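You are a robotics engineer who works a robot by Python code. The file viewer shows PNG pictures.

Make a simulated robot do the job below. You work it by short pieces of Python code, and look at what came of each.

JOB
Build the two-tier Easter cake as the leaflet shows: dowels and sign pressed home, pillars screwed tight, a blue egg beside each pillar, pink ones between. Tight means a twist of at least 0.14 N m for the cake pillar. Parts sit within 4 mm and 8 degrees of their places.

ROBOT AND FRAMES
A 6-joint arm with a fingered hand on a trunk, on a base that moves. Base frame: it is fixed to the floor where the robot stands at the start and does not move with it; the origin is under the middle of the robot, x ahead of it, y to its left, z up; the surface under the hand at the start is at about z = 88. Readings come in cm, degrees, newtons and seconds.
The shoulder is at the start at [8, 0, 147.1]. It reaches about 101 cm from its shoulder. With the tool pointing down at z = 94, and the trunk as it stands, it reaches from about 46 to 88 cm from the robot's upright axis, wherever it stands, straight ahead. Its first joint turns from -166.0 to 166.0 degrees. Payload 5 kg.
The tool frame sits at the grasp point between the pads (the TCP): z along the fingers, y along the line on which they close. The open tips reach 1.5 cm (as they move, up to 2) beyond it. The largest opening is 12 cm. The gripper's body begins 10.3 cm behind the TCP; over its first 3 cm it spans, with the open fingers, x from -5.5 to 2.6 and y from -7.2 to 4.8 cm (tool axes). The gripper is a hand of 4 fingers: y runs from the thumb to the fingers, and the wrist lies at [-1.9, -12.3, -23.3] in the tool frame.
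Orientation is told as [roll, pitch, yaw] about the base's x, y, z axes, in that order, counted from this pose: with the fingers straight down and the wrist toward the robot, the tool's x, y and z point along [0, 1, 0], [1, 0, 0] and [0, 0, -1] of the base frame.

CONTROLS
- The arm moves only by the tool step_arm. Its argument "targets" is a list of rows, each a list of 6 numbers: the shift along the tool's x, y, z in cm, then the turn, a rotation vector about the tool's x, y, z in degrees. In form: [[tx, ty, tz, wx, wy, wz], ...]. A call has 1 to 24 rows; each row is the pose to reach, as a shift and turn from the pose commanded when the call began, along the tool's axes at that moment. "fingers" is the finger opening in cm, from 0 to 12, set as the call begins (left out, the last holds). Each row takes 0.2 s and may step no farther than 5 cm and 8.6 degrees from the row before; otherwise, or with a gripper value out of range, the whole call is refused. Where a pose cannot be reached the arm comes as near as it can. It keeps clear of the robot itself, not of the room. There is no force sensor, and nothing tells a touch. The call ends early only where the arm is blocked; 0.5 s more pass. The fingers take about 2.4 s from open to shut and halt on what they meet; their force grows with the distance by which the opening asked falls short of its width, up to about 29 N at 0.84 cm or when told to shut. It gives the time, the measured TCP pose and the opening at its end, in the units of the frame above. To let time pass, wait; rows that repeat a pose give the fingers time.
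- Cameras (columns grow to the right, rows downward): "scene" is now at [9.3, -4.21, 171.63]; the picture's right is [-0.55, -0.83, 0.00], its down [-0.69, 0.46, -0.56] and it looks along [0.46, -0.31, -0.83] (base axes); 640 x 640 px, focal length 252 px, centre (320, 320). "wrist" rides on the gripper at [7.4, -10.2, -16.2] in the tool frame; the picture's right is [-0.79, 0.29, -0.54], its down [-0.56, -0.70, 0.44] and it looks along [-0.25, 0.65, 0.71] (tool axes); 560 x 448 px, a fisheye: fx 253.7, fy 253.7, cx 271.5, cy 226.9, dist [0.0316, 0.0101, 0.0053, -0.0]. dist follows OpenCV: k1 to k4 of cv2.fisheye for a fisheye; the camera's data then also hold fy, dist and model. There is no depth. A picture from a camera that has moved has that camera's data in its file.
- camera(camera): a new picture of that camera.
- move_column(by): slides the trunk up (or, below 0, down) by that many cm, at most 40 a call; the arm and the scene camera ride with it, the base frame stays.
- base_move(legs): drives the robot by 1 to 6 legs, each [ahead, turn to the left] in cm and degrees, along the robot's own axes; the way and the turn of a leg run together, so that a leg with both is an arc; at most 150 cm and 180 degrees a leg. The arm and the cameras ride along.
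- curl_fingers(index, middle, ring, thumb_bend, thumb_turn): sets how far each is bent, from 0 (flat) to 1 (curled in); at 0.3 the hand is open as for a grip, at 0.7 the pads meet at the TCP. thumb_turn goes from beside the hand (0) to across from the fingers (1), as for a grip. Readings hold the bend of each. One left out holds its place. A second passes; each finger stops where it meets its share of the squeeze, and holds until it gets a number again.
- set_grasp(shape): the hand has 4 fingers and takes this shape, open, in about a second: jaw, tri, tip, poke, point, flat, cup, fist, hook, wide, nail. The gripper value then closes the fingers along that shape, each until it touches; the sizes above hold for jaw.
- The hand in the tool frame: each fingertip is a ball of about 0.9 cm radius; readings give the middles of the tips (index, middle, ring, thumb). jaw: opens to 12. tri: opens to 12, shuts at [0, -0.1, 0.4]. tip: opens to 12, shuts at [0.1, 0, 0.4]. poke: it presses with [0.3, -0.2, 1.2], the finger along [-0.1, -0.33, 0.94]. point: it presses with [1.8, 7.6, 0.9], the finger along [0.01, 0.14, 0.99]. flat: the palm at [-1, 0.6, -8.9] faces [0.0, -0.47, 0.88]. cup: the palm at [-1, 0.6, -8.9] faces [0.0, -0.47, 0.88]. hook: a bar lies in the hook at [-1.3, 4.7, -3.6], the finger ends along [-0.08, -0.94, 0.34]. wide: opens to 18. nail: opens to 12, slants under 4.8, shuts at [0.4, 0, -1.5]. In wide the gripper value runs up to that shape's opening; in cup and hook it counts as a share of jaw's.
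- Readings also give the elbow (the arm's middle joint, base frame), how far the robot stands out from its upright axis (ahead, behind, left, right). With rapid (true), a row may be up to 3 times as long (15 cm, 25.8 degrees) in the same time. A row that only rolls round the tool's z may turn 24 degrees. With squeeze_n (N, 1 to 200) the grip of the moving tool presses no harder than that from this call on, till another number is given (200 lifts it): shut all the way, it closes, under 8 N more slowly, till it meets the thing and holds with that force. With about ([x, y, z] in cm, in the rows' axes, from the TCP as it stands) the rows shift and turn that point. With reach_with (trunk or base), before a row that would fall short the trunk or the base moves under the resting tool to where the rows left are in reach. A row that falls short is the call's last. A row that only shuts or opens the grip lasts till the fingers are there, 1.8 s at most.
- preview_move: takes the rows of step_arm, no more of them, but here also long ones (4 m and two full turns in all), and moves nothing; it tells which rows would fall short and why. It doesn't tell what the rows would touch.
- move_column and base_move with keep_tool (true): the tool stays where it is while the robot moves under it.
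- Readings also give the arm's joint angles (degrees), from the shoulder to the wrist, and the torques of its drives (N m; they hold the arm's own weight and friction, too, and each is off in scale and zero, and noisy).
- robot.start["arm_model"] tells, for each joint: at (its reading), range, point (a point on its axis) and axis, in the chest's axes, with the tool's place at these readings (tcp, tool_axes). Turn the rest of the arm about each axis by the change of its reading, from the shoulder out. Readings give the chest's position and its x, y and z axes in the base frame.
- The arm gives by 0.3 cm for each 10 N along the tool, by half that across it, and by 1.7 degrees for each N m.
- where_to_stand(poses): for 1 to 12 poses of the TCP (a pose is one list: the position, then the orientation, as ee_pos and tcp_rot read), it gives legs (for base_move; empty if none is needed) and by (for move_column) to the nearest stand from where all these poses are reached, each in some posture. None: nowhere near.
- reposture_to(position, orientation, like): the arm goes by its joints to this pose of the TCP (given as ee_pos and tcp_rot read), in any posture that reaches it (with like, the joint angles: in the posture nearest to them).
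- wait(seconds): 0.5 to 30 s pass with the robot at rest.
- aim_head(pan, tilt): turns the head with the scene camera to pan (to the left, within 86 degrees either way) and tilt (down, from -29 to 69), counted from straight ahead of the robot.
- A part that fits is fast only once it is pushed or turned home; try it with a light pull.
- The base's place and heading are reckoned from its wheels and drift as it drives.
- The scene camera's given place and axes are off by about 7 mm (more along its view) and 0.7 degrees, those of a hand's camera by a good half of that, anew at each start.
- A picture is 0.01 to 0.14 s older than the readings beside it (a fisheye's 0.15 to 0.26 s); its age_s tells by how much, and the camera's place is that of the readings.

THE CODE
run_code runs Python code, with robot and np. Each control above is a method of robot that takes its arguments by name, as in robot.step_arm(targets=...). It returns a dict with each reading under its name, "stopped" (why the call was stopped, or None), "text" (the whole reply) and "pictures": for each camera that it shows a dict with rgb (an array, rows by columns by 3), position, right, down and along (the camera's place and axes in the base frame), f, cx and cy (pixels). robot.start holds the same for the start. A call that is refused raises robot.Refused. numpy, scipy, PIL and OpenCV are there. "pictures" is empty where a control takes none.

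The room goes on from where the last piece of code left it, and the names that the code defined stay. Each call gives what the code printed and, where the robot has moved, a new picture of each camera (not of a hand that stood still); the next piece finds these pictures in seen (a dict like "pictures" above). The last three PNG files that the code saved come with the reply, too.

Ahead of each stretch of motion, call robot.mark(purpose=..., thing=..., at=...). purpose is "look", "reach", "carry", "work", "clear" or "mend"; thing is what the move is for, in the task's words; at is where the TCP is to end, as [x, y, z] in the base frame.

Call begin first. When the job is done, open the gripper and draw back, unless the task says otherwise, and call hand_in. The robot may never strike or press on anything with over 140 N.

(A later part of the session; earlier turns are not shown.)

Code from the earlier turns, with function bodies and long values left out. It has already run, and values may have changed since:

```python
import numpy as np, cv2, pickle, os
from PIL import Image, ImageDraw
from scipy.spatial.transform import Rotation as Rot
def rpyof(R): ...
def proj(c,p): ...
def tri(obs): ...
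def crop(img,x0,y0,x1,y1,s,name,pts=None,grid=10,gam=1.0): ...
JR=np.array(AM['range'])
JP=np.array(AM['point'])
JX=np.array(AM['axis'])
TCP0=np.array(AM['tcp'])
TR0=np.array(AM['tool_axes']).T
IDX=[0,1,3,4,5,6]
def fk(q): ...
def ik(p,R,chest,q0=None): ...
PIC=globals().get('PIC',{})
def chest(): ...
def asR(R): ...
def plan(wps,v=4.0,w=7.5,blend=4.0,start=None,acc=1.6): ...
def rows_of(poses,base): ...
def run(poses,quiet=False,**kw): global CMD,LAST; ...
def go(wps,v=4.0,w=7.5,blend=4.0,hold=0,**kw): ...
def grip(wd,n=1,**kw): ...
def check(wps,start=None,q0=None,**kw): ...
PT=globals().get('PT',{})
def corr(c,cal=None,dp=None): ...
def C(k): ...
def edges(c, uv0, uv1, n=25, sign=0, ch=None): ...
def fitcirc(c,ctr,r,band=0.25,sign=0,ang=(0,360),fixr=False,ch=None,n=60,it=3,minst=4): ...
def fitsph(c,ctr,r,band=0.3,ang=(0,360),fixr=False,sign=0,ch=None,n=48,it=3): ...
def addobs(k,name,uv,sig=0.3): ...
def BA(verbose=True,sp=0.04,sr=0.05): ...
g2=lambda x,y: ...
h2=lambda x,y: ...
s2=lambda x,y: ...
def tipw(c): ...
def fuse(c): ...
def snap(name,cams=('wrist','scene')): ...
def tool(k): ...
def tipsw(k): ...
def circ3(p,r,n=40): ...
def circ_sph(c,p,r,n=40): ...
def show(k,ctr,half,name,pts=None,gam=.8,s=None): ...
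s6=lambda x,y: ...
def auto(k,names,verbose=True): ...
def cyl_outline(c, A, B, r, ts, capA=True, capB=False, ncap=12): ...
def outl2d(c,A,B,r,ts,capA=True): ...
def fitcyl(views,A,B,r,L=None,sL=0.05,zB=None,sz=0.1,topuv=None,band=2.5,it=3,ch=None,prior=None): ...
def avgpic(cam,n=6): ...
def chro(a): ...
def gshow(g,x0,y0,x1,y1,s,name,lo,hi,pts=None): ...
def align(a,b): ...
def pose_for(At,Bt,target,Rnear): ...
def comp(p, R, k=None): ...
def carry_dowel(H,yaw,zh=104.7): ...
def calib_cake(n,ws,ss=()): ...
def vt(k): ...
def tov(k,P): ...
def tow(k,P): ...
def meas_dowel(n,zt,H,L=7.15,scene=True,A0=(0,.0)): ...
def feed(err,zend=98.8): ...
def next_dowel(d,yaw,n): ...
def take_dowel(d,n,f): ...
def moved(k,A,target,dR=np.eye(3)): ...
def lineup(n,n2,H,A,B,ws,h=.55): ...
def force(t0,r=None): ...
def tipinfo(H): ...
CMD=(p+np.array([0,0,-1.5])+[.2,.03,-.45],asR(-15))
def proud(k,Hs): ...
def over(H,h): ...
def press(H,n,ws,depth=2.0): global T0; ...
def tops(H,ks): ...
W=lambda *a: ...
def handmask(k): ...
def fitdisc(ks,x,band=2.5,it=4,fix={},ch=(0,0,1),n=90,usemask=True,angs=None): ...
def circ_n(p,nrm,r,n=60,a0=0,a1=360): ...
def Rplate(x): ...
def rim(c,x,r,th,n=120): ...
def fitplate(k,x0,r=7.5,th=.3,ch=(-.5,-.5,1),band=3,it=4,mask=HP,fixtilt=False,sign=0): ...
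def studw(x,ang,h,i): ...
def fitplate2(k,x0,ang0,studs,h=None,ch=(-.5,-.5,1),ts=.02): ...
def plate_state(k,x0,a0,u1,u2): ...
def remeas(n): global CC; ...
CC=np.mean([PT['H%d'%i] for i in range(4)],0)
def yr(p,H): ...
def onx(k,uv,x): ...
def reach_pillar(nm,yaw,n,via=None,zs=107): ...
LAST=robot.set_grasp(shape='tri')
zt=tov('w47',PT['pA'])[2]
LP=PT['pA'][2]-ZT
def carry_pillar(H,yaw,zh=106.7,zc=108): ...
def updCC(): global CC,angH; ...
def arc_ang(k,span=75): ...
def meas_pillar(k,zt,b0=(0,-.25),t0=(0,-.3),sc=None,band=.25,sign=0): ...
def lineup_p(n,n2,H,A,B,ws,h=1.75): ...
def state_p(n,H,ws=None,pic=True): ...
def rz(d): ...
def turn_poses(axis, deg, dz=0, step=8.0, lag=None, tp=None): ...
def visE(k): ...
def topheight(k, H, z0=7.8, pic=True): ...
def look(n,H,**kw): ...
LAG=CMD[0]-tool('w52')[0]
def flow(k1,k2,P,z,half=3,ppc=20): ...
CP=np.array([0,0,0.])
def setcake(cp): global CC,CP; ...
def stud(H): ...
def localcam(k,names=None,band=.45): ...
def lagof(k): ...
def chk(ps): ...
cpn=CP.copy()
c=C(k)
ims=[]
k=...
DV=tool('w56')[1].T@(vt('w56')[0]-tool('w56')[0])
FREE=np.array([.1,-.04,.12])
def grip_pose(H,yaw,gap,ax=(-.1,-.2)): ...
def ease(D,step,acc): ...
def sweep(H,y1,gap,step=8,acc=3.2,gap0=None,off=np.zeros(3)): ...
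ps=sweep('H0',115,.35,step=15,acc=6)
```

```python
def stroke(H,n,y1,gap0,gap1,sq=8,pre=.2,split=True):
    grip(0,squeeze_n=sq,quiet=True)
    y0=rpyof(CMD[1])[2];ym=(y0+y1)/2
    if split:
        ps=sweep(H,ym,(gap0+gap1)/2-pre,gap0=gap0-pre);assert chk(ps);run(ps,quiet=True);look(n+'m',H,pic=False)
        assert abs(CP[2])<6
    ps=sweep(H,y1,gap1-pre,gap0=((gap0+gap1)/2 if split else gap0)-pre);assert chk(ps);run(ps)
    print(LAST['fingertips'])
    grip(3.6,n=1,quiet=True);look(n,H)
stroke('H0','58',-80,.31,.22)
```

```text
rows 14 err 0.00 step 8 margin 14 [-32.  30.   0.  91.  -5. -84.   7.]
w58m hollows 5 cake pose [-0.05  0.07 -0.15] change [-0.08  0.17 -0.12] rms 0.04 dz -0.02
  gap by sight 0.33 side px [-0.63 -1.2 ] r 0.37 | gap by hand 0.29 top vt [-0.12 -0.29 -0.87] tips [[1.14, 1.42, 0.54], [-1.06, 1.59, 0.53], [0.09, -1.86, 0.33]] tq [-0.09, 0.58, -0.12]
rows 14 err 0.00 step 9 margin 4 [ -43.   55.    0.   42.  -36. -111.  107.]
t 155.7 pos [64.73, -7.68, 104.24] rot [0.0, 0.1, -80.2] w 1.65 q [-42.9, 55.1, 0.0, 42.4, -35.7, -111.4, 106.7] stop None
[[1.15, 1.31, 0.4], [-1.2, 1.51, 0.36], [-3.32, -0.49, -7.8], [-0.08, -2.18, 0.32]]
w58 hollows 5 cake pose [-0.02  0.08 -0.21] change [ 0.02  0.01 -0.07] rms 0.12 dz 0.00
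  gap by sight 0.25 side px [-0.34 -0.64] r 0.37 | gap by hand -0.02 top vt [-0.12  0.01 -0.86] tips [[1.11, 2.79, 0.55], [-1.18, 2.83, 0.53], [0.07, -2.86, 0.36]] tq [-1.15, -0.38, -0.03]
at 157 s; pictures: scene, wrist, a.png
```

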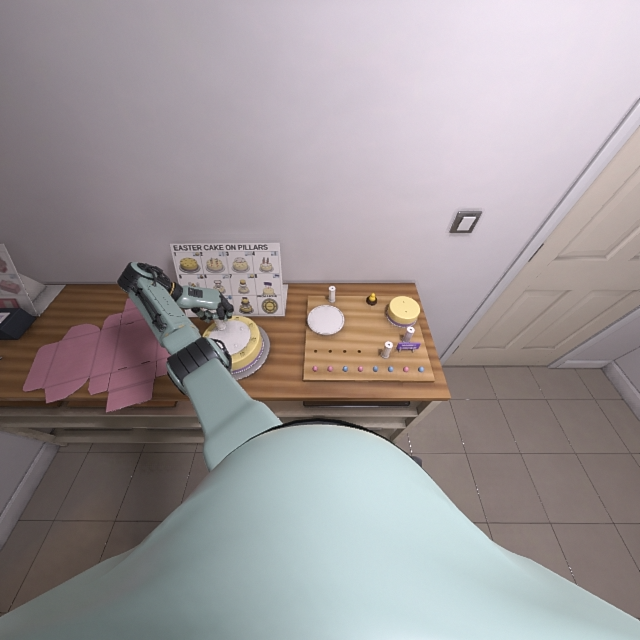

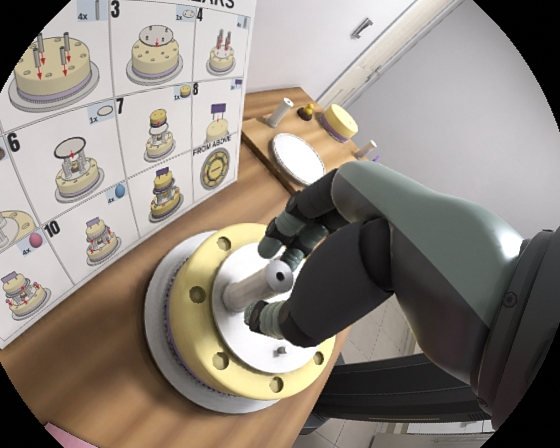

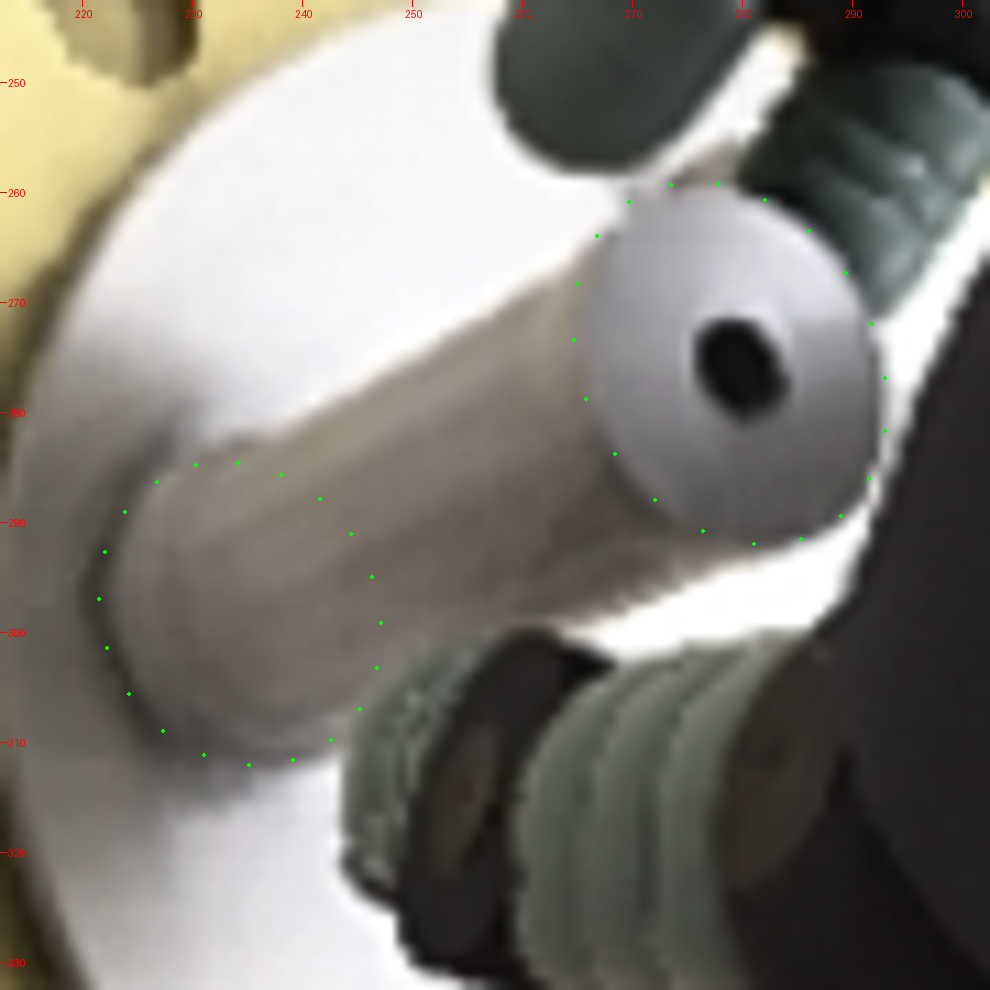

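```python
def windback(H,n,y1,gap):
    ps=sweep(H,y1,gap,step=15,acc=6);assert chk(ps);run(ps+ps[-1:],rapid=True,quiet=True);look(n,H)
CPK={}
def tri_top(ks,H):
    # top of the pillar relative to the cake, from several pictures
    ob=[];keep=CP.copy()
    for k in ks:
        localcam(k);c=C(k);ft=fitcirc(c,stud(H)+[0,0,7.8],.37,band=.25,sign=1,it=5,minst=1.5)
        c=dict(c);c['position']=c['position']-stud(H);ob.append((c,ft['uv']))
    p,e=tri(ob);print(ks,'top offset',p[:2],'gap %.3f'%(p[2]-LP),e);return p[2]-LP
windback('H0','59',115,.2)
tri_top(['w56','w57'],'H0');tri_top(['w58','w59'],'H0')
```

```text
rows 16 err 0.00 step 15 margin 4 [ -22.   56.    0.   42.   37. -101.  -93.]
w59 hollows 5 cake pose [ 0.07 -0.09  0.3 ] change [ 0.09 -0.17  0.51] rms 0.06 dz -0.08
  gap by sight 0.28 side px [0.38 0.76] r 0.37 | gap by hand 0.24 top vt [-0.03 -0.32 -0.87] tips [[1.08, 2.78, 0.49], [-1.18, 2.83, 0.53], [0.07, -2.86, 0.36]] tq [1.31, -0.25, 0.04]
w56 hollows 4 cake pose [-0.    0.05 -0.03] change [-0.08  0.14 -0.33] rms 0.17 dz 0.00
w57 hollows 6 cake pose [ 0.03 -0.09 -0.03] change [ 0.04 -0.14  0.  ] rms 0.07 dz -0.08
['w56', 'w57'] top offset [ 0.03 -0.06] gap 0.323 [array([0.1, 0.2]), array([0.1, 0.2])]
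w58 hollows 5 cake pose [-0.02  0.07 -0.21] change [-0.05  0.17 -0.18] rms 0.12 dz 0.00
w59 hollows 5 cake pose [ 0.07 -0.09  0.3 ] change [ 0.09 -0.17  0.51] rms 0.06 dz -0.08
['w58', 'w59'] top offset [-0.05  0.03] gap 0.256 [array([0.1, 0.1]), array([0. , 0.1])]
at 161 s; pictures: scene, wrist, a.png
```

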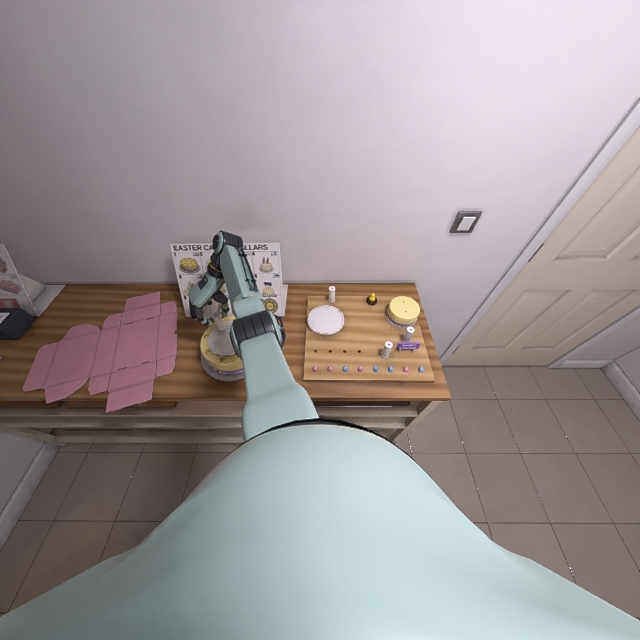

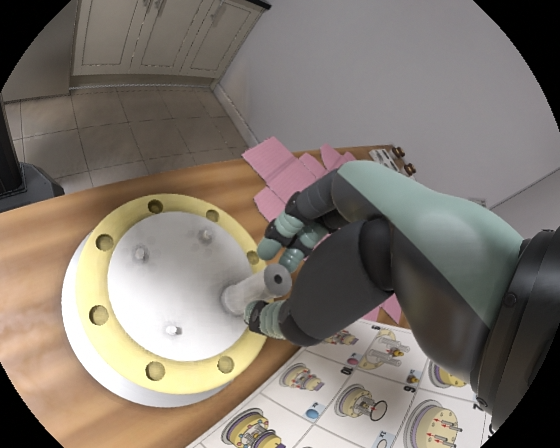

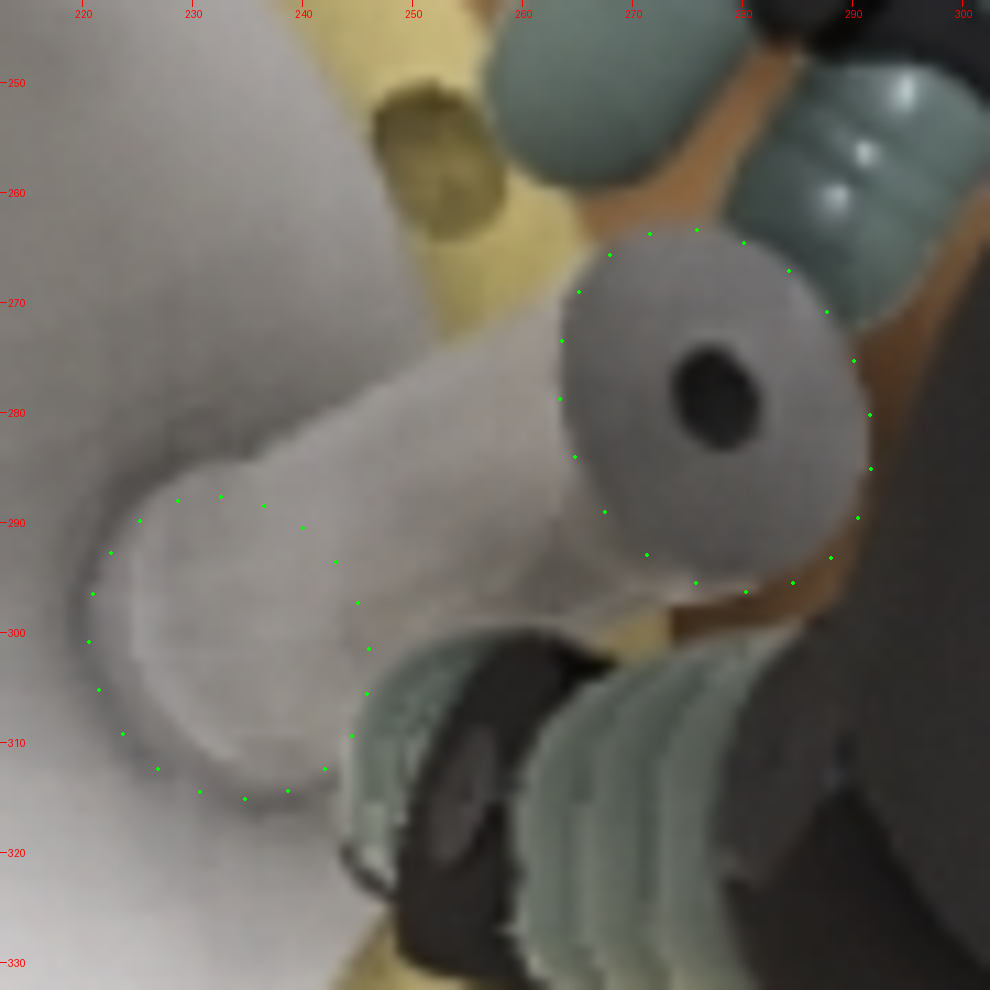

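```python
stroke('H0','60',-80,.25,.19,split=False)
windback('H0','61',115,.17)
tri_top(['w60','w61'],'H0')
```

```text
rows 27 err 0.00 step 8 margin 4 [ -43.   55.    0.   42.  -36. -111.  106.]
t 168.7 pos [64.83, -7.97, 104.18] rot [0.3, -0.1, -80.1] w 1.78 q [-42.7, 55.0, 0.0, 42.3, -35.6, -111.1, 106.7] stop None
[[1.06, 1.48, 0.38], [-1.15, 1.58, 0.44], [-3.33, -0.45, -7.71], [-0.17, -1.96, 0.33]]
w60 hollows 5 cake pose [-0.02 -0.   -0.1 ] change [-0.09  0.09 -0.39] rms 0.13 dz -0.04
  gap by sight 0.25 side px [0.5  0.99] r 0.37 | gap by hand 0.07 top vt [-0.15 -0.14 -0.86] tips [[1.12, 2.59, 0.34], [-1.19, 2.62, 0.61], [-0.02, -2.79, 0.41]] tq [-1.23, -0.32, 0.04]
rows 16 err 0.00 step 15 margin 4 [ -22.   56.    0.   42.   37. -102.  -93.]
w61 hollows 6 cake pose [ 0.08 -0.05  0.76] change [ 0.1  -0.05  0.85] rms 0.11 dz -0.06
  gap by sight 0.13 side px [-0.51 -1.  ] r 0.36 | gap by hand 0.12 top vt [-0.14 -0.46 -0.87] tips [[1.12, 2.59, 0.34], [-1.19, 2.62, 0.61], [-0.02, -2.79, 0.41]] tq [1.18, -0.28, 0.04]
w60 hollows 5 cake pose [-0.01  0.   -0.1 ] change [-0.1   0.05 -0.85] rms 0.13 dz -0.04
w61 hollows 6 cake pose [ 0.08 -0.05  0.76] change [ 0.1  -0.05  0.85] rms 0.11 dz -0.06
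['w60', 'w61'] top offset [ 0.07 -0.07] gap 0.204 [array([-0. , -0.1]), array([-0. , -0.1])]
at 174 s; pictures: scene, wrist, a.png
```

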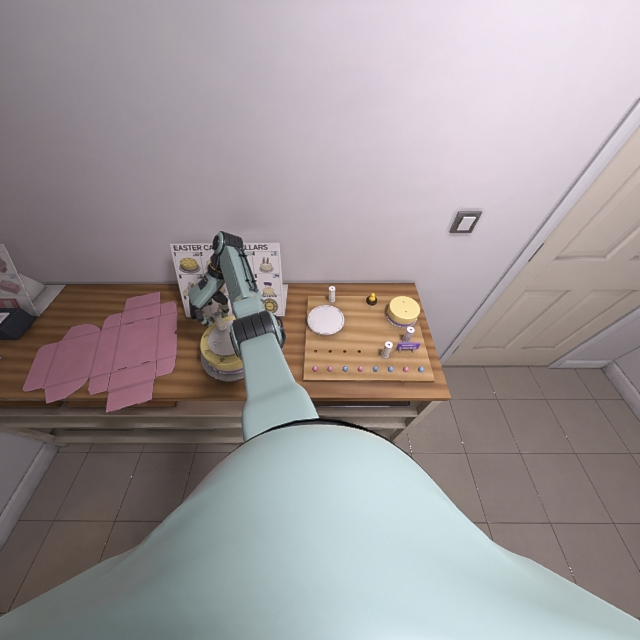

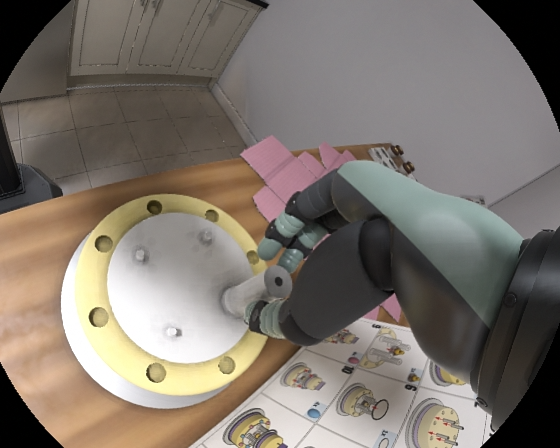

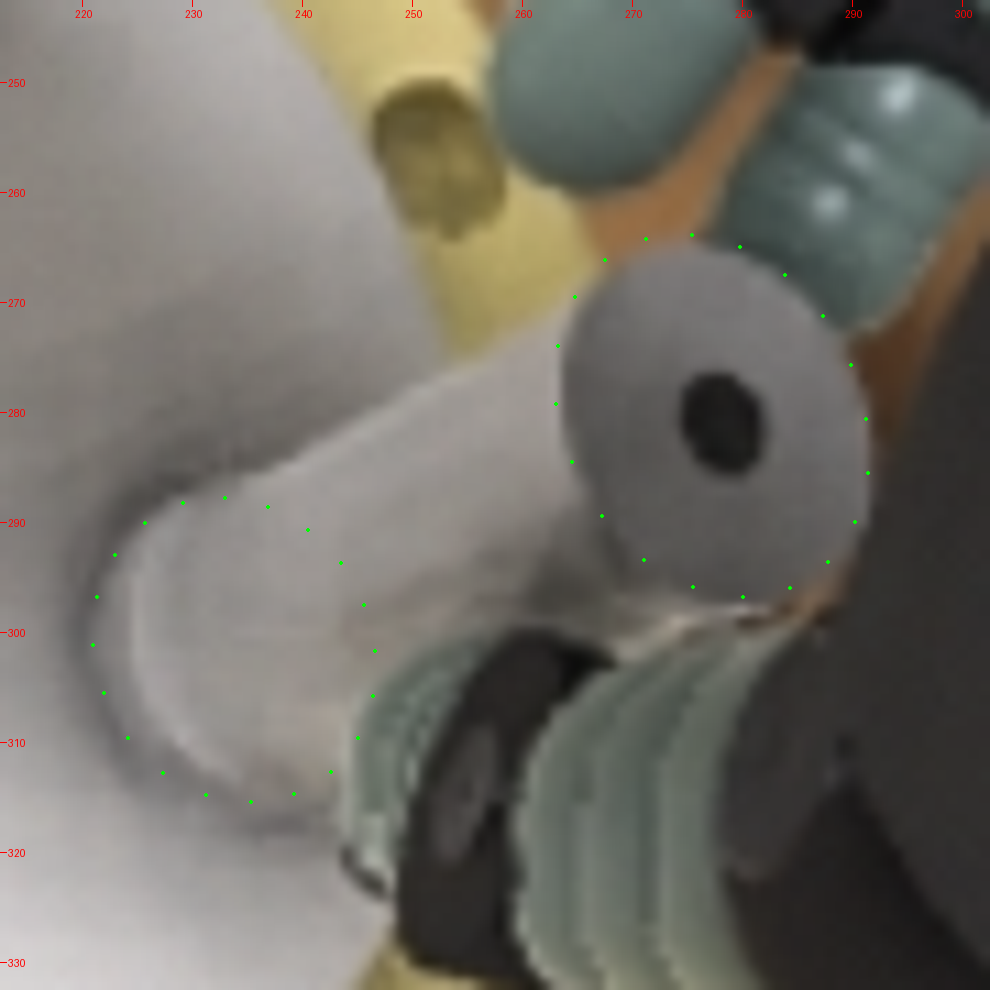

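```python
import io,contextlib
def quiet(f,*a,**k):
    with contextlib.redirect_stdout(io.StringIO()) as b: r=f(*a,**k)
    return r,b.getvalue()
def cycle(H,n,y0,y1,gap,sq=8,split=False):
    d=abs(y0-y1)/360*.1
    _,o=quiet(stroke,H,n+'a',y1,gap,gap-d,sq=sq,split=split);print([l for l in o.split('\n') if 'hollows' in l or l.startswith('[[')])
    _,o=quiet(windback,H,n+'b',y0,gap-d)
    g,o=quiet(tri_top,['w'+n+'a','w'+n+'b'],H);print(o.split('\n')[-2],'cake',CP);return g
g=cycle('H0','62',115,-80,.2)
if g>.11: g=cycle('H0','63',115,-80,g,split=True)
```

```text
['[[1.21, 1.13, 0.41], [-1.16, 1.64, 0.41], [-3.24, -0.51, -7.71], [-0.04, -2.03, 0.46]]', 'w62a hollows 5 cake pose [-0.04  0.12 -0.06] change [-0.12  0.16 -0.81] rms 0.14 dz -0.02']
['w62a', 'w62b'] top offset [-0.05  0.05] gap 0.120 [array([-0.1, -0.1]), array([-0. , -0.1])] cake [ 0.01 -0.04  0.18]
['w63am hollows 5 cake pose [-0.02  0.01 -0.49] change [-0.03  0.05 -0.67] rms 0.13 dz -0.04', '[[1.11, 1.24, 0.28], [-1.07, 1.27, 0.53], [-3.31, -0.53, -7.83], [0.08, -2.2, 0.29]]', 'w63a hollows 5 cake pose [ 0.05  0.03 -0.1 ] change [0.07 0.02 0.4 ] rms 0.11 dz -0.09']
['w63a', 'w63b'] top offset [-0.04  0.06] gap 0.064 [array([0.1, 0.1]), array([0. , 0.1])] cake [ 0.13 -0.09  0.48]
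at 199 s; pictures: scene, wrist, a.png
```

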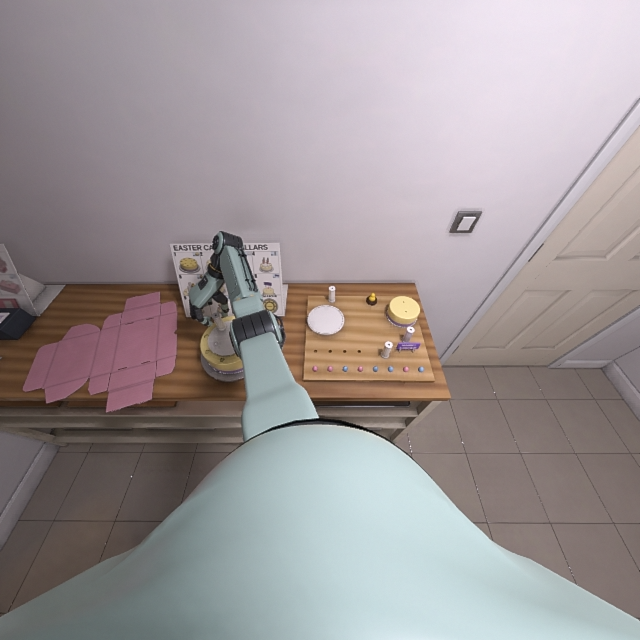

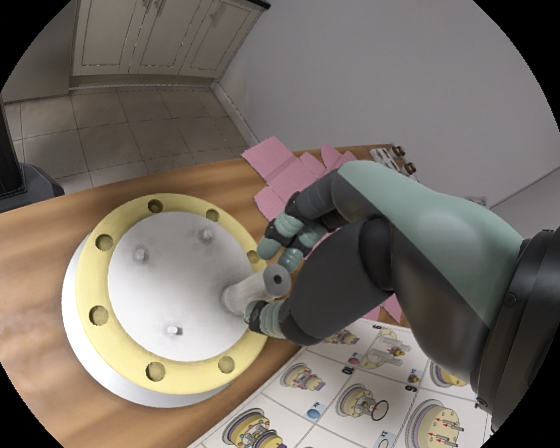

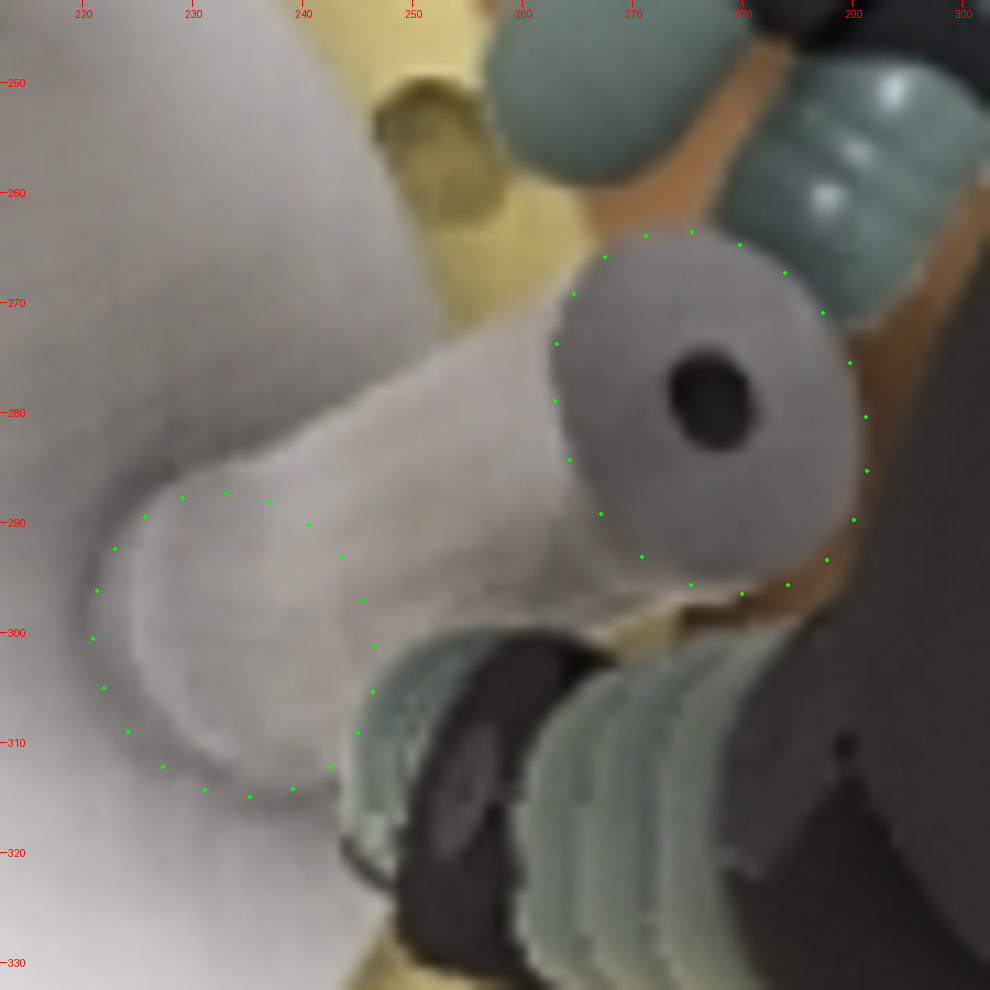

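```python
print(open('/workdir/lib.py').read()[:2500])
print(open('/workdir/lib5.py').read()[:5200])
print([k for k in PIC])
snap('64')
Image.fromarray(PIC['w64']['rgb']).resize((1120,896),Image.BICUBIC).save('a.png')
show('s64',stud('H0')+[0,0,2],22,'b.png',gam=1)
show('w64',stud('H0')+[0,0,1],35,'c.png',gam=1.1)
```

```text
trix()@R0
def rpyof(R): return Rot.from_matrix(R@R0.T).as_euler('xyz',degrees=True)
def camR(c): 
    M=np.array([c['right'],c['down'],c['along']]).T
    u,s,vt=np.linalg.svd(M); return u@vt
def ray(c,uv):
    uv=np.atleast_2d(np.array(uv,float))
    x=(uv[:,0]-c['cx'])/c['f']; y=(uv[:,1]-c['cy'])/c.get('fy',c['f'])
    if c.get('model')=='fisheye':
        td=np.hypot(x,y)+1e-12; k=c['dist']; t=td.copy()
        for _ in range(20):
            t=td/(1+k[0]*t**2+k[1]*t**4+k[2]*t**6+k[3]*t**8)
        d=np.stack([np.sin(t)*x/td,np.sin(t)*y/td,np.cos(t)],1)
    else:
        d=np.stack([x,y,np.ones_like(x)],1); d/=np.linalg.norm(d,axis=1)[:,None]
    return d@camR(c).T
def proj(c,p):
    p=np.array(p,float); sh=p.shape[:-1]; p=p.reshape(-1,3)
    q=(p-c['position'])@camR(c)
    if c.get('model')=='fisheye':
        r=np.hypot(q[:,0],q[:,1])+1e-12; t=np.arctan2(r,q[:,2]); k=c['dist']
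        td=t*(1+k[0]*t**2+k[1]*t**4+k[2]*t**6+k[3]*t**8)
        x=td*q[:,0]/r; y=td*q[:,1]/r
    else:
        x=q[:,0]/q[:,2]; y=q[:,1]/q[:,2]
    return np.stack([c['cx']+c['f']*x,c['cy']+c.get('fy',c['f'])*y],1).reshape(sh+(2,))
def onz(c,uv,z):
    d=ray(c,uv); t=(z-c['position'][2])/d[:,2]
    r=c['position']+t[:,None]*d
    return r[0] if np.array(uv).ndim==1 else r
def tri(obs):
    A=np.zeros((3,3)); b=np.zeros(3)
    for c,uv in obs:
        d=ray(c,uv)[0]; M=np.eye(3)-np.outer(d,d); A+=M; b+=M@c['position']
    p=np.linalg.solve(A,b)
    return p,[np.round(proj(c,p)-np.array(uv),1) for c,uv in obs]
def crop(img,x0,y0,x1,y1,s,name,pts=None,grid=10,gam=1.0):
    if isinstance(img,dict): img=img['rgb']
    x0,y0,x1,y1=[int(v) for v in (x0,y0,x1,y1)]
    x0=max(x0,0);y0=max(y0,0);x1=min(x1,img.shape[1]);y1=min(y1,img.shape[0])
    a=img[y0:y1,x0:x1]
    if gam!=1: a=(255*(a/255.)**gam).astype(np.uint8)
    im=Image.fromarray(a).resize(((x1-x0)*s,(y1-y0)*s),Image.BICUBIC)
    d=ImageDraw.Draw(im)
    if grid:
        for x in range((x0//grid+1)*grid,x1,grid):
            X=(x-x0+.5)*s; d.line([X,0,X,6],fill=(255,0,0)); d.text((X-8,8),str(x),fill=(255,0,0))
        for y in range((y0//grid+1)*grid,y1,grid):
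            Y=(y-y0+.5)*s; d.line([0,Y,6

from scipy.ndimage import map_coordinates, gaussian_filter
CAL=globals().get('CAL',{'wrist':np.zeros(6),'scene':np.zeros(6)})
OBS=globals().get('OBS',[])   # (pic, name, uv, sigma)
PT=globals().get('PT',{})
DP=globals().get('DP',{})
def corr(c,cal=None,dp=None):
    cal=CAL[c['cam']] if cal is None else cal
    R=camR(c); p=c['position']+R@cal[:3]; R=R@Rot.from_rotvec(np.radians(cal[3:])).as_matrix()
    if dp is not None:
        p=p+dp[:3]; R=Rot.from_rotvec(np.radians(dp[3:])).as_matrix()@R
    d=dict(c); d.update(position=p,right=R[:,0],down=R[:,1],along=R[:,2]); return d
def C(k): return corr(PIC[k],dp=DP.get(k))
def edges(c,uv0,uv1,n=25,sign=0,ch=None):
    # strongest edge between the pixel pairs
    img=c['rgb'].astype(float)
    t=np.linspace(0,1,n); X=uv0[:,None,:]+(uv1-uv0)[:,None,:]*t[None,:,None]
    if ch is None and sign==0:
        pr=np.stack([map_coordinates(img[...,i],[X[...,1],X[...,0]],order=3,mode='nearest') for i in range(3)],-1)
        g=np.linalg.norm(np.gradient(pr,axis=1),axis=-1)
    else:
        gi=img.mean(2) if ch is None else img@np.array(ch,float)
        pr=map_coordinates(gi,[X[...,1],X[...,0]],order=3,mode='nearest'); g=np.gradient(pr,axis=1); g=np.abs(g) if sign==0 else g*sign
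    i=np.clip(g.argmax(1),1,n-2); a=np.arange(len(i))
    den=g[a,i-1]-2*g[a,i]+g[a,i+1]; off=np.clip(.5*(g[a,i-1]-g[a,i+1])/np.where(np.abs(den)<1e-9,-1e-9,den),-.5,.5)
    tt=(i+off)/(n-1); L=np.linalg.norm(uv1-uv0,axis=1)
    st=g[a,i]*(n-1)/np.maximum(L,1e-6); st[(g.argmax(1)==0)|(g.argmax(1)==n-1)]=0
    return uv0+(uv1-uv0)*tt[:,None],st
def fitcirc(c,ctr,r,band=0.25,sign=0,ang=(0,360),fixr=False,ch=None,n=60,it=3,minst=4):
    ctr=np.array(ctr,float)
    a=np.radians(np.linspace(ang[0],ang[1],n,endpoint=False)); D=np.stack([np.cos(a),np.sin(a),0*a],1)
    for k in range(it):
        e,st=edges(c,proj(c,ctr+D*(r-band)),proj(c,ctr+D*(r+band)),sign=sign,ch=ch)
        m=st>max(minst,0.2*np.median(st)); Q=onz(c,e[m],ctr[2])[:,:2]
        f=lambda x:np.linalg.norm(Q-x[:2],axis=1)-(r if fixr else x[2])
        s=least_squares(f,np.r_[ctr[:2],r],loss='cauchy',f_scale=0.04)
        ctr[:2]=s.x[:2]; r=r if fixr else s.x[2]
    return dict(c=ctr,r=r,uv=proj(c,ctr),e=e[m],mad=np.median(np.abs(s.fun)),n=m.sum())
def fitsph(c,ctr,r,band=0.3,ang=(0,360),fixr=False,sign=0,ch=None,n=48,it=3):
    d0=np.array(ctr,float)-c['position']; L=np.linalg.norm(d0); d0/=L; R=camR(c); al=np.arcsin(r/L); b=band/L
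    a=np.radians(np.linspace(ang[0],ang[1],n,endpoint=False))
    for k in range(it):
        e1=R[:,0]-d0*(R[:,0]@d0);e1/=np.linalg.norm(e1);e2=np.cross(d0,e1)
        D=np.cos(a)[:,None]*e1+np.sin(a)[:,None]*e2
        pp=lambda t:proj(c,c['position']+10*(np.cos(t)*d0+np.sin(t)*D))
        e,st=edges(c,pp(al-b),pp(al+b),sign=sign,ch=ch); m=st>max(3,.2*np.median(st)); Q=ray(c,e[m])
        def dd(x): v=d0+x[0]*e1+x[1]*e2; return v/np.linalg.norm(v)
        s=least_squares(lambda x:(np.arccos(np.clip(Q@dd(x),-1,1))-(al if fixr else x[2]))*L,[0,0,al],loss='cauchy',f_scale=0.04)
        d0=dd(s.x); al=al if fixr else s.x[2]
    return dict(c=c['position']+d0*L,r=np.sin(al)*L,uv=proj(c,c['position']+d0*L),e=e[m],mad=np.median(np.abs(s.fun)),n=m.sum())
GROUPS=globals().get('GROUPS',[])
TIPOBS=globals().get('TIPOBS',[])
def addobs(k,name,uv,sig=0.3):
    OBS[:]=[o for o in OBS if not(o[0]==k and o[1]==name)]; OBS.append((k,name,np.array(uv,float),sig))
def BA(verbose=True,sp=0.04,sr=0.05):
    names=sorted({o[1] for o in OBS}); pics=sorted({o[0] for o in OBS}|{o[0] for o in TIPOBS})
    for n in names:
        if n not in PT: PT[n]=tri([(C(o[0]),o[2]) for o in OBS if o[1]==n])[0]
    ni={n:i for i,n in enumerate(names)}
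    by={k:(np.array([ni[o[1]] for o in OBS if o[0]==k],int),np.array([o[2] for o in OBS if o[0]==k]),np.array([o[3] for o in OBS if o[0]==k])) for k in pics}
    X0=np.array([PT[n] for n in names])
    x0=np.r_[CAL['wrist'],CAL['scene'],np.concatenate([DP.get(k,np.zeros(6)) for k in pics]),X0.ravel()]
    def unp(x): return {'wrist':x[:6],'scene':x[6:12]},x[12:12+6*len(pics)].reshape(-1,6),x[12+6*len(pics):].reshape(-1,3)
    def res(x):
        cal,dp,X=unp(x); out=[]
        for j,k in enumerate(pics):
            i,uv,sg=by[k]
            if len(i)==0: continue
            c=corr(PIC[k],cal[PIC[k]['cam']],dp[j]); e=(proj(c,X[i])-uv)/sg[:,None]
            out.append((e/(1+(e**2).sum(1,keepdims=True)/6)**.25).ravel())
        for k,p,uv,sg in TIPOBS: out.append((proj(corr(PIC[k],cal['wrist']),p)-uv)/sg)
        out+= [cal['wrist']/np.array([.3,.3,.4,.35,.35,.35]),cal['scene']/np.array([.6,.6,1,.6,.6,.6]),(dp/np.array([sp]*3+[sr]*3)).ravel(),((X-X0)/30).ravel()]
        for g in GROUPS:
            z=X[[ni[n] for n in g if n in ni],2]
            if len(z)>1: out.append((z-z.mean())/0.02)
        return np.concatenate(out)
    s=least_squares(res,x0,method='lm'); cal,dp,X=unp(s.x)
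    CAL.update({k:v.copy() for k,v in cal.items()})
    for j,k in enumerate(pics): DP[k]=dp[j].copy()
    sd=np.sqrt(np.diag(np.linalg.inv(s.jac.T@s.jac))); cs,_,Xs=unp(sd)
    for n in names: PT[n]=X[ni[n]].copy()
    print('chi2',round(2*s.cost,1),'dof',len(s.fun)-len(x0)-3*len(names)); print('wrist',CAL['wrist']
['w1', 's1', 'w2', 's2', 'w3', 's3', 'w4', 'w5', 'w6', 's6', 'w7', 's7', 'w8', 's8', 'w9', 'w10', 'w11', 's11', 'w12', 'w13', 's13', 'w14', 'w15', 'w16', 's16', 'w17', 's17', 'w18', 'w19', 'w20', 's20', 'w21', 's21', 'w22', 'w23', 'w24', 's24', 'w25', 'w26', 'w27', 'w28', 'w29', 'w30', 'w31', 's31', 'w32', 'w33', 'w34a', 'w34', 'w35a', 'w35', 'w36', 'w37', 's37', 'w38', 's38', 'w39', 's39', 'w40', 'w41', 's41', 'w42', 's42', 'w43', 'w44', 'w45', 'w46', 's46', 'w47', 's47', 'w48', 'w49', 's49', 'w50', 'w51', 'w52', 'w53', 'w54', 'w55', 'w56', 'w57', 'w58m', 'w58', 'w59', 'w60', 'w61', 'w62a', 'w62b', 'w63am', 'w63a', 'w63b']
at 199 s; pictures: a.png, b.png, c.png
```

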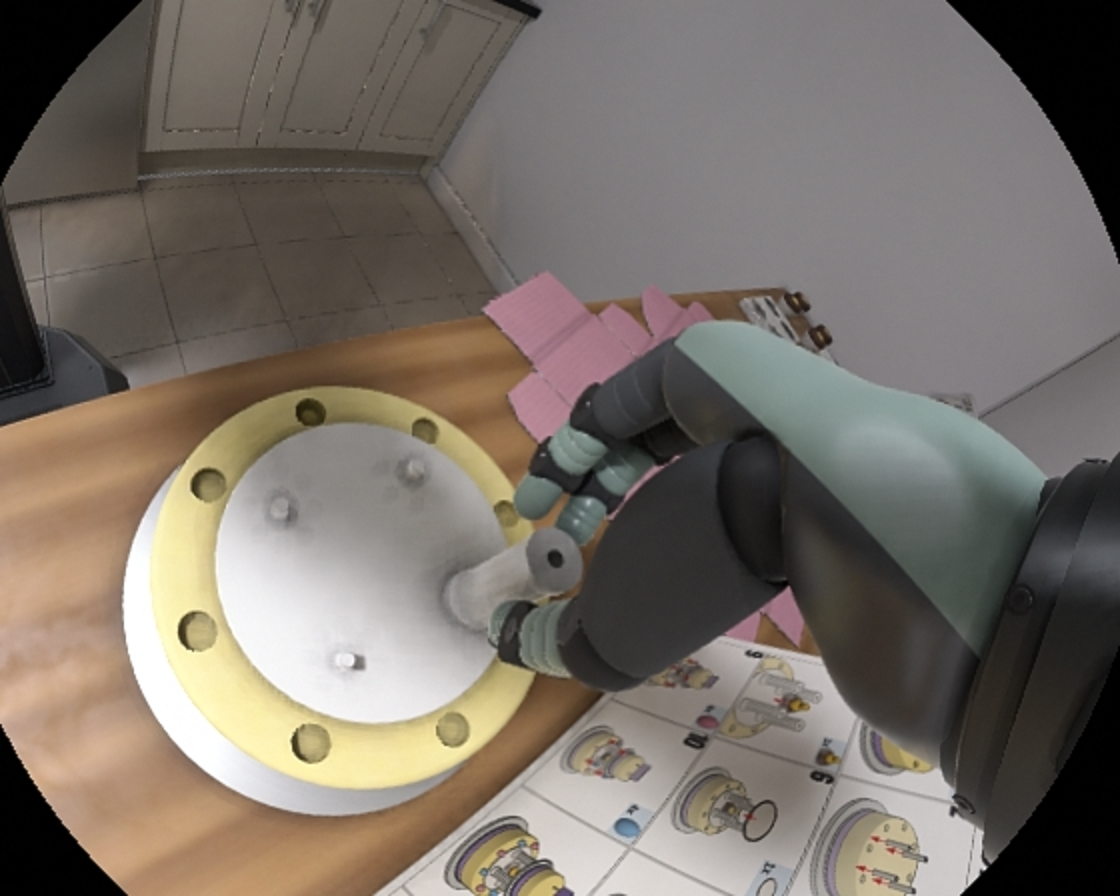

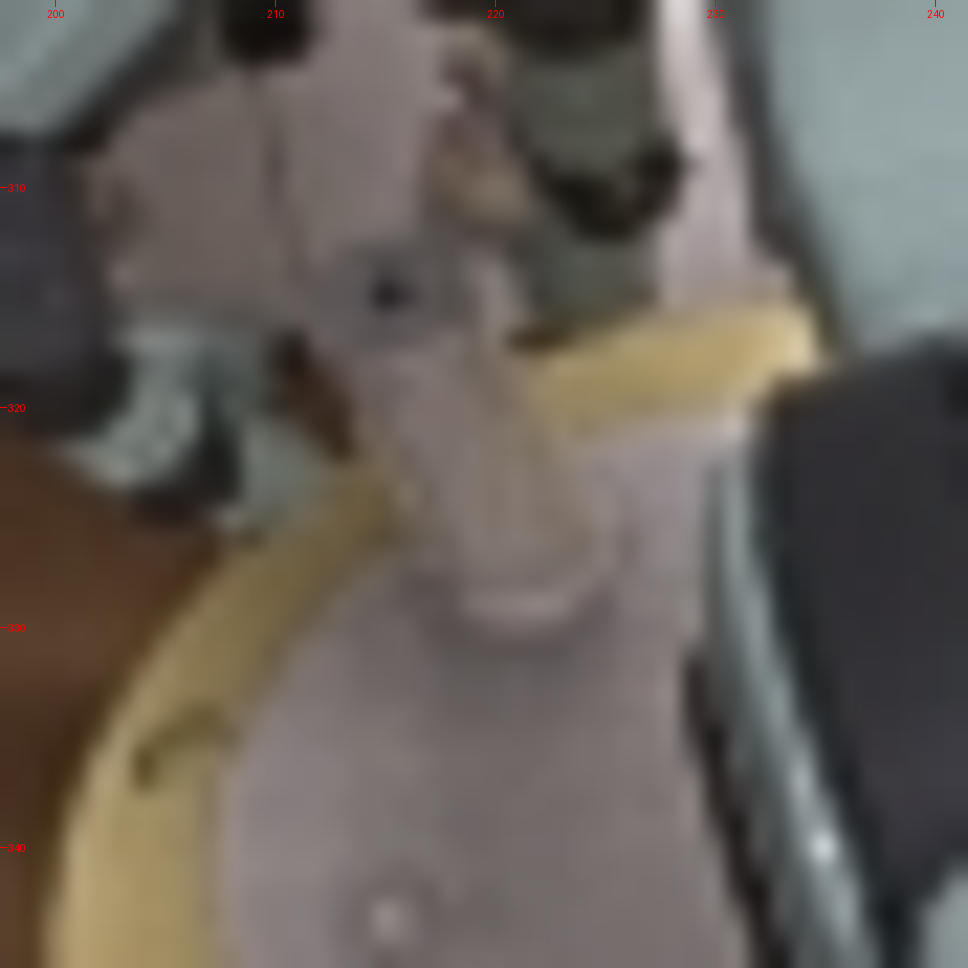

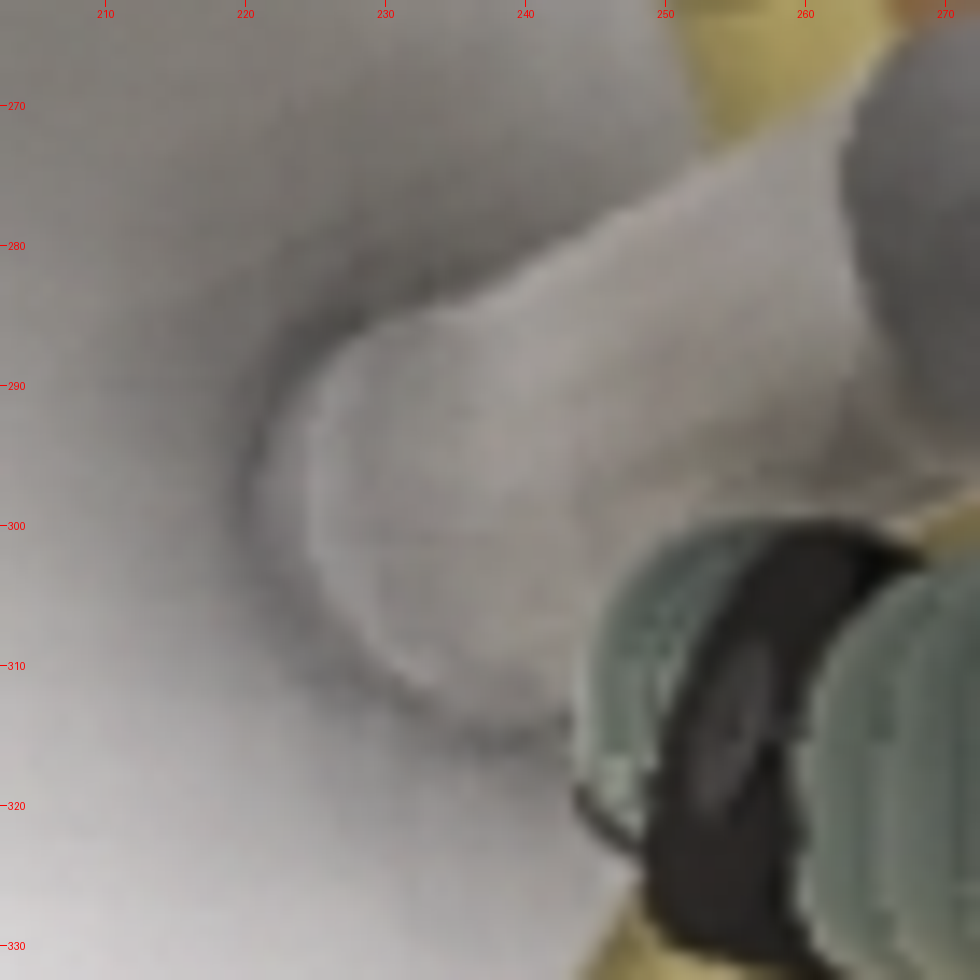

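```python
for k in ['w53','w54','w55','w56','w57','w58m','w58','w59','w60','w61','w62a','w62b','w63am','w63a','w63b']:
    c=PIC[k];print(k,c['rpy'],c['ee'],c['tips'][[0,1,3]].ravel())
for i in range(5):
    r=robot.camera(camera='wrist');print(r.get('joint torques'),r.get('clock'))
q=np.array(LAST['joint angles']);p,R,pts=fk(q)
print('JX',JX,'JP',JP,'TCP0',TCP0,'TR0',TR0)
print('last axis in tool',TR0.T@JX[6],'point',TR0.T@(JP[6]-TCP0))
```

```text
w53 [-1.3  1.2 45.2] [ 64.69  -7.84 104.13] [ 1.2   1.3   0.37 -1.11  1.44  0.43  0.03 -2.05  0.32]
w54 [ -1.2   1.  -14.7] [ 64.75  -7.89 104.17] [ 1.2   1.3   0.37 -1.11  1.44  0.43  0.09 -1.96  0.32]
w55 [ -1.    1.2 -80. ] [ 64.8   -8.06 104.24] [ 1.2   1.3   0.37 -1.11  1.44  0.43  0.09 -1.96  0.32]
w56 [ -1.6   1.3 -79.9] [ 64.6   -7.87 103.81] [ 1.05  2.77  0.4  -1.04  2.68  0.46  0.04 -2.82  0.36]
w57 [ -0.1   0.  115. ] [ 64.51  -7.87 104.47] [ 1.05  2.77  0.4  -1.04  2.68  0.46  0.04 -2.82  0.36]
w58m [ 0.2 -0.1 17.6] [ 64.66  -7.72 104.31] [ 1.14  1.42  0.54 -1.06  1.59  0.53  0.09 -1.86  0.33]
w58 [  0.1  -0.1 -80. ] [ 64.65  -7.68 104.04] [ 1.11  2.79  0.55 -1.18  2.83  0.53  0.07 -2.86  0.36]
w59 [ -0.1   0.  115.2] [ 64.56  -7.74 104.45] [ 1.08  2.78  0.49 -1.18  2.83  0.53  0.07 -2.86  0.36]
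w60 [  0.2   0.  -80. ] [ 64.86  -7.96 104.16] [ 1.12  2.59  0.34 -1.19  2.62  0.61 -0.02 -2.79  0.41]
w61 [  0.1  -0.2 115. ] [ 64.65  -7.64 104.27] [ 1.12  2.59  0.34 -1.19  2.62  0.61 -0.02 -2.79  0.41]
w62a [  0.1   0.  -79.8] [ 64.77  -7.64 104.1 ] [ 1.23  2.72  0.5  -1.24  2.74  0.51  0.02 -2.92  0.51]
w62b [  0.1   0.  115.3] [ 64.38  -7.63 104.23] [ 1.23  2.72  0.5  -1.15  2.75  0.48  0.08 -2.76  0.44]
w63am [ 0.  -0.3 17.5] [ 64.68  -7.67 104.09] [ 1.21  1.28  0.53 -1.24  1.45  0.49  0.04 -2.12  0.34]
w63a [  0.1  -0.2 -80. ] [ 64.79  -7.84 103.97] [ 1.22  2.67  0.56 -1.15  2.65  0.43 -0.08 -2.92  0.42]
w63b [  0.    0.1 115.2] [ 64.64  -7.65 104.1 ] [ 1.22  2.67  0.56 -1.15  2.65  0.43 -0.05 -2.78  0.43]
None None
None None
None None
None None
None None
JX [[ 0.   -0.   -1.  ]
 [-0.55 -0.84  0.  ]
 [ 0.    0.    0.  ]
 [-0.55 -0.84  0.  ]
 [ 0.6  -0.39  0.7 ]
 [-0.32 -0.92 -0.24]
 [ 0.6  -0.   -0.8 ]] JP [[  7.98   0.02  10.51]
 [  7.99   0.02   0.01]
 [ 14.1   -3.97  -9.79]
 [ 30.95 -14.96 -30.33]
 [ 39.73 -20.68 -25.47]
 [ 53.54 -29.68  -9.28]
 [ 57.75 -29.68 -14.87]] TCP0 [ 65.83 -27.75 -32.58] TR0 [[ 0.  1. -0.]
 [ 1. -0. -0.]
 [-0. -0. -1.]]
last axis in tool [-0.   0.6  0.8] point [ -1.94  -8.08 -17.71]
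at 199 s; pictures: none, as the robot has not moved
```

```python
LOG=globals().get('LOG',[])
def wrench(r,t0):
    q=np.array(r['joint angles']);p,R,_=fk(q);J=[]
    for i in IDX:
        q2=q.copy();q2[i]+=.01;p2,R2,_=fk(q2)
        J.append(np.r_[(p2-p)/100,Rot.from_matrix(R2@R.T).as_rotvec()]/np.radians(.01))
    return np.array(J)
def piece(H,n,y1,gap,pre=.2,hold=1):
    ps=sweep(H,y1,gap-pre);assert chk(ps);run(ps+ps[-1:]*hold,quiet=True)
    snap(n,('wrist',));localcam('w'+n)
    LOG.append((n,H,{k:LAST[k] for k in ['ee_pos','tcp_rot','joint angles','joint torques','fingertips','gripper_width','bend']}))
    print(n,LAST['tcp_rot'],LAST['ee_pos'],'w',LAST['gripper_width'],'tq',LAST['joint torques'],'tips',LAST['fingertips'][:2]+LAST['fingertips'][3:])
robot.mark(purpose="work",thing="pillar",at=[64.7,-7.8,104.1])
grip(0,squeeze_n=14,quiet=True)
print(LAST['tcp_rot'],LAST['ee_pos'],'w',LAST['gripper_width'],'tq',LAST['joint torques'],'tips',LAST['fingertips'])
piece('H0','65',100,.05)
```

```text
[0.0, 0.2, 115.0] [64.64, -7.61, 104.08] w 1.7 tq [-0.25, 29.42, -1.99, 8.4, 1.03, -0.32, -0.04] tips [[1.12, 1.41, 0.5], [-1.06, 1.52, 0.53], [-3.32, -0.89, -6.55], [0.0, -2.48, 0.32]]
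rows 4 err 0.00 step 5 margin 14 [-22.  48.   0.  56.  37. -98. -78.]
w65 hollows 7 cake pose [ 0.07 -0.04  0.14] change [-0.06  0.06 -0.34] rms 0.12 dz 0.03
65 [0.1, -0.1, 100.2] [64.64, -7.76, 103.93] w 1.62 tq [0.46, 27.48, -3.21, 8.05, 0.84, 0.12, -0.07] tips [[1.12, 1.23, 0.44], [-1.19, 1.55, 0.53], [-0.06, -2.1, 0.31]]
at 202 s; pictures: scene, wrist
```

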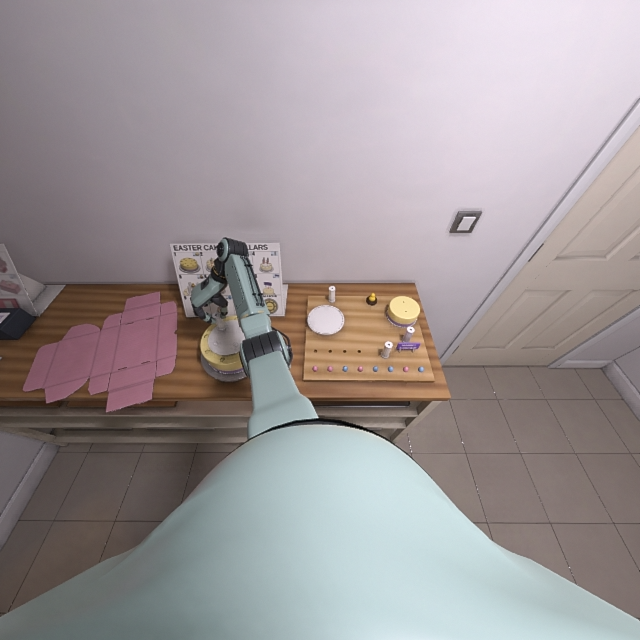

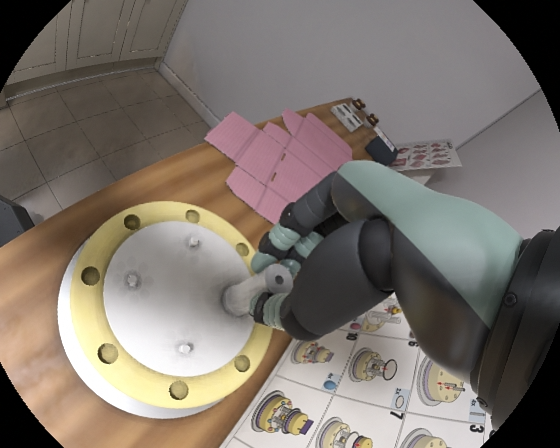

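```python
for i,y in enumerate([70,40,10]):
    _,o=quiet(piece,'H0','66%d'%i,y,.04);print(o.split('\n',1)[1])
    if abs(CP[2])>3: break
show('w66%d'%i,(262,285),45,'a.png',gam=1.0)
```

```text
w660 hollows 7 cake pose [ 0.1  -0.04 -0.08] change [ 0.04 -0.01 -0.21] rms 0.14 dz -0.01
660 [0.1, -0.3, 70.0] [64.68, -7.73, 103.9] w 1.48 tq [0.82, 23.34, -2.63, 8.17, 0.65, 0.31, -0.01] tips [[1.01, 1.05, 0.51], [-1.16, 1.37, 0.38], [0.02, -2.07, 0.34]]

w661 hollows 5 cake pose [-0.02  0.09 -0.99] change [-0.12  0.14 -0.92] rms 0.13 dz -0.02
661 [0.2, 0.0, 40.2] [64.63, -7.61, 103.92] w 1.48 tq [-0.02, 23.21, -2.22, 9.27, 0.48, 0.82, -0.09] tips [[1.09, 1.27, 0.53], [-1.23, 1.53, 0.42], [0.02, -2.07, 0.34]]

w662 hollows 5 cake pose [ 0.01  0.11 -0.23] change [0.03 0.01 0.76] rms 0.14 dz 0.02
662 [-0.3, 0.1, 10.2] [64.79, -7.64, 103.87] w 1.5 tq [-0.07, 22.47, -1.46, 8.84, -0.39, 0.66, -0.01] tips [[1.04, 1.12, 0.4], [-1.15, 1.45, 0.39], [0.02, -2.07, 0.34]]
at 207 s; pictures: scene, wrist, a.png
```

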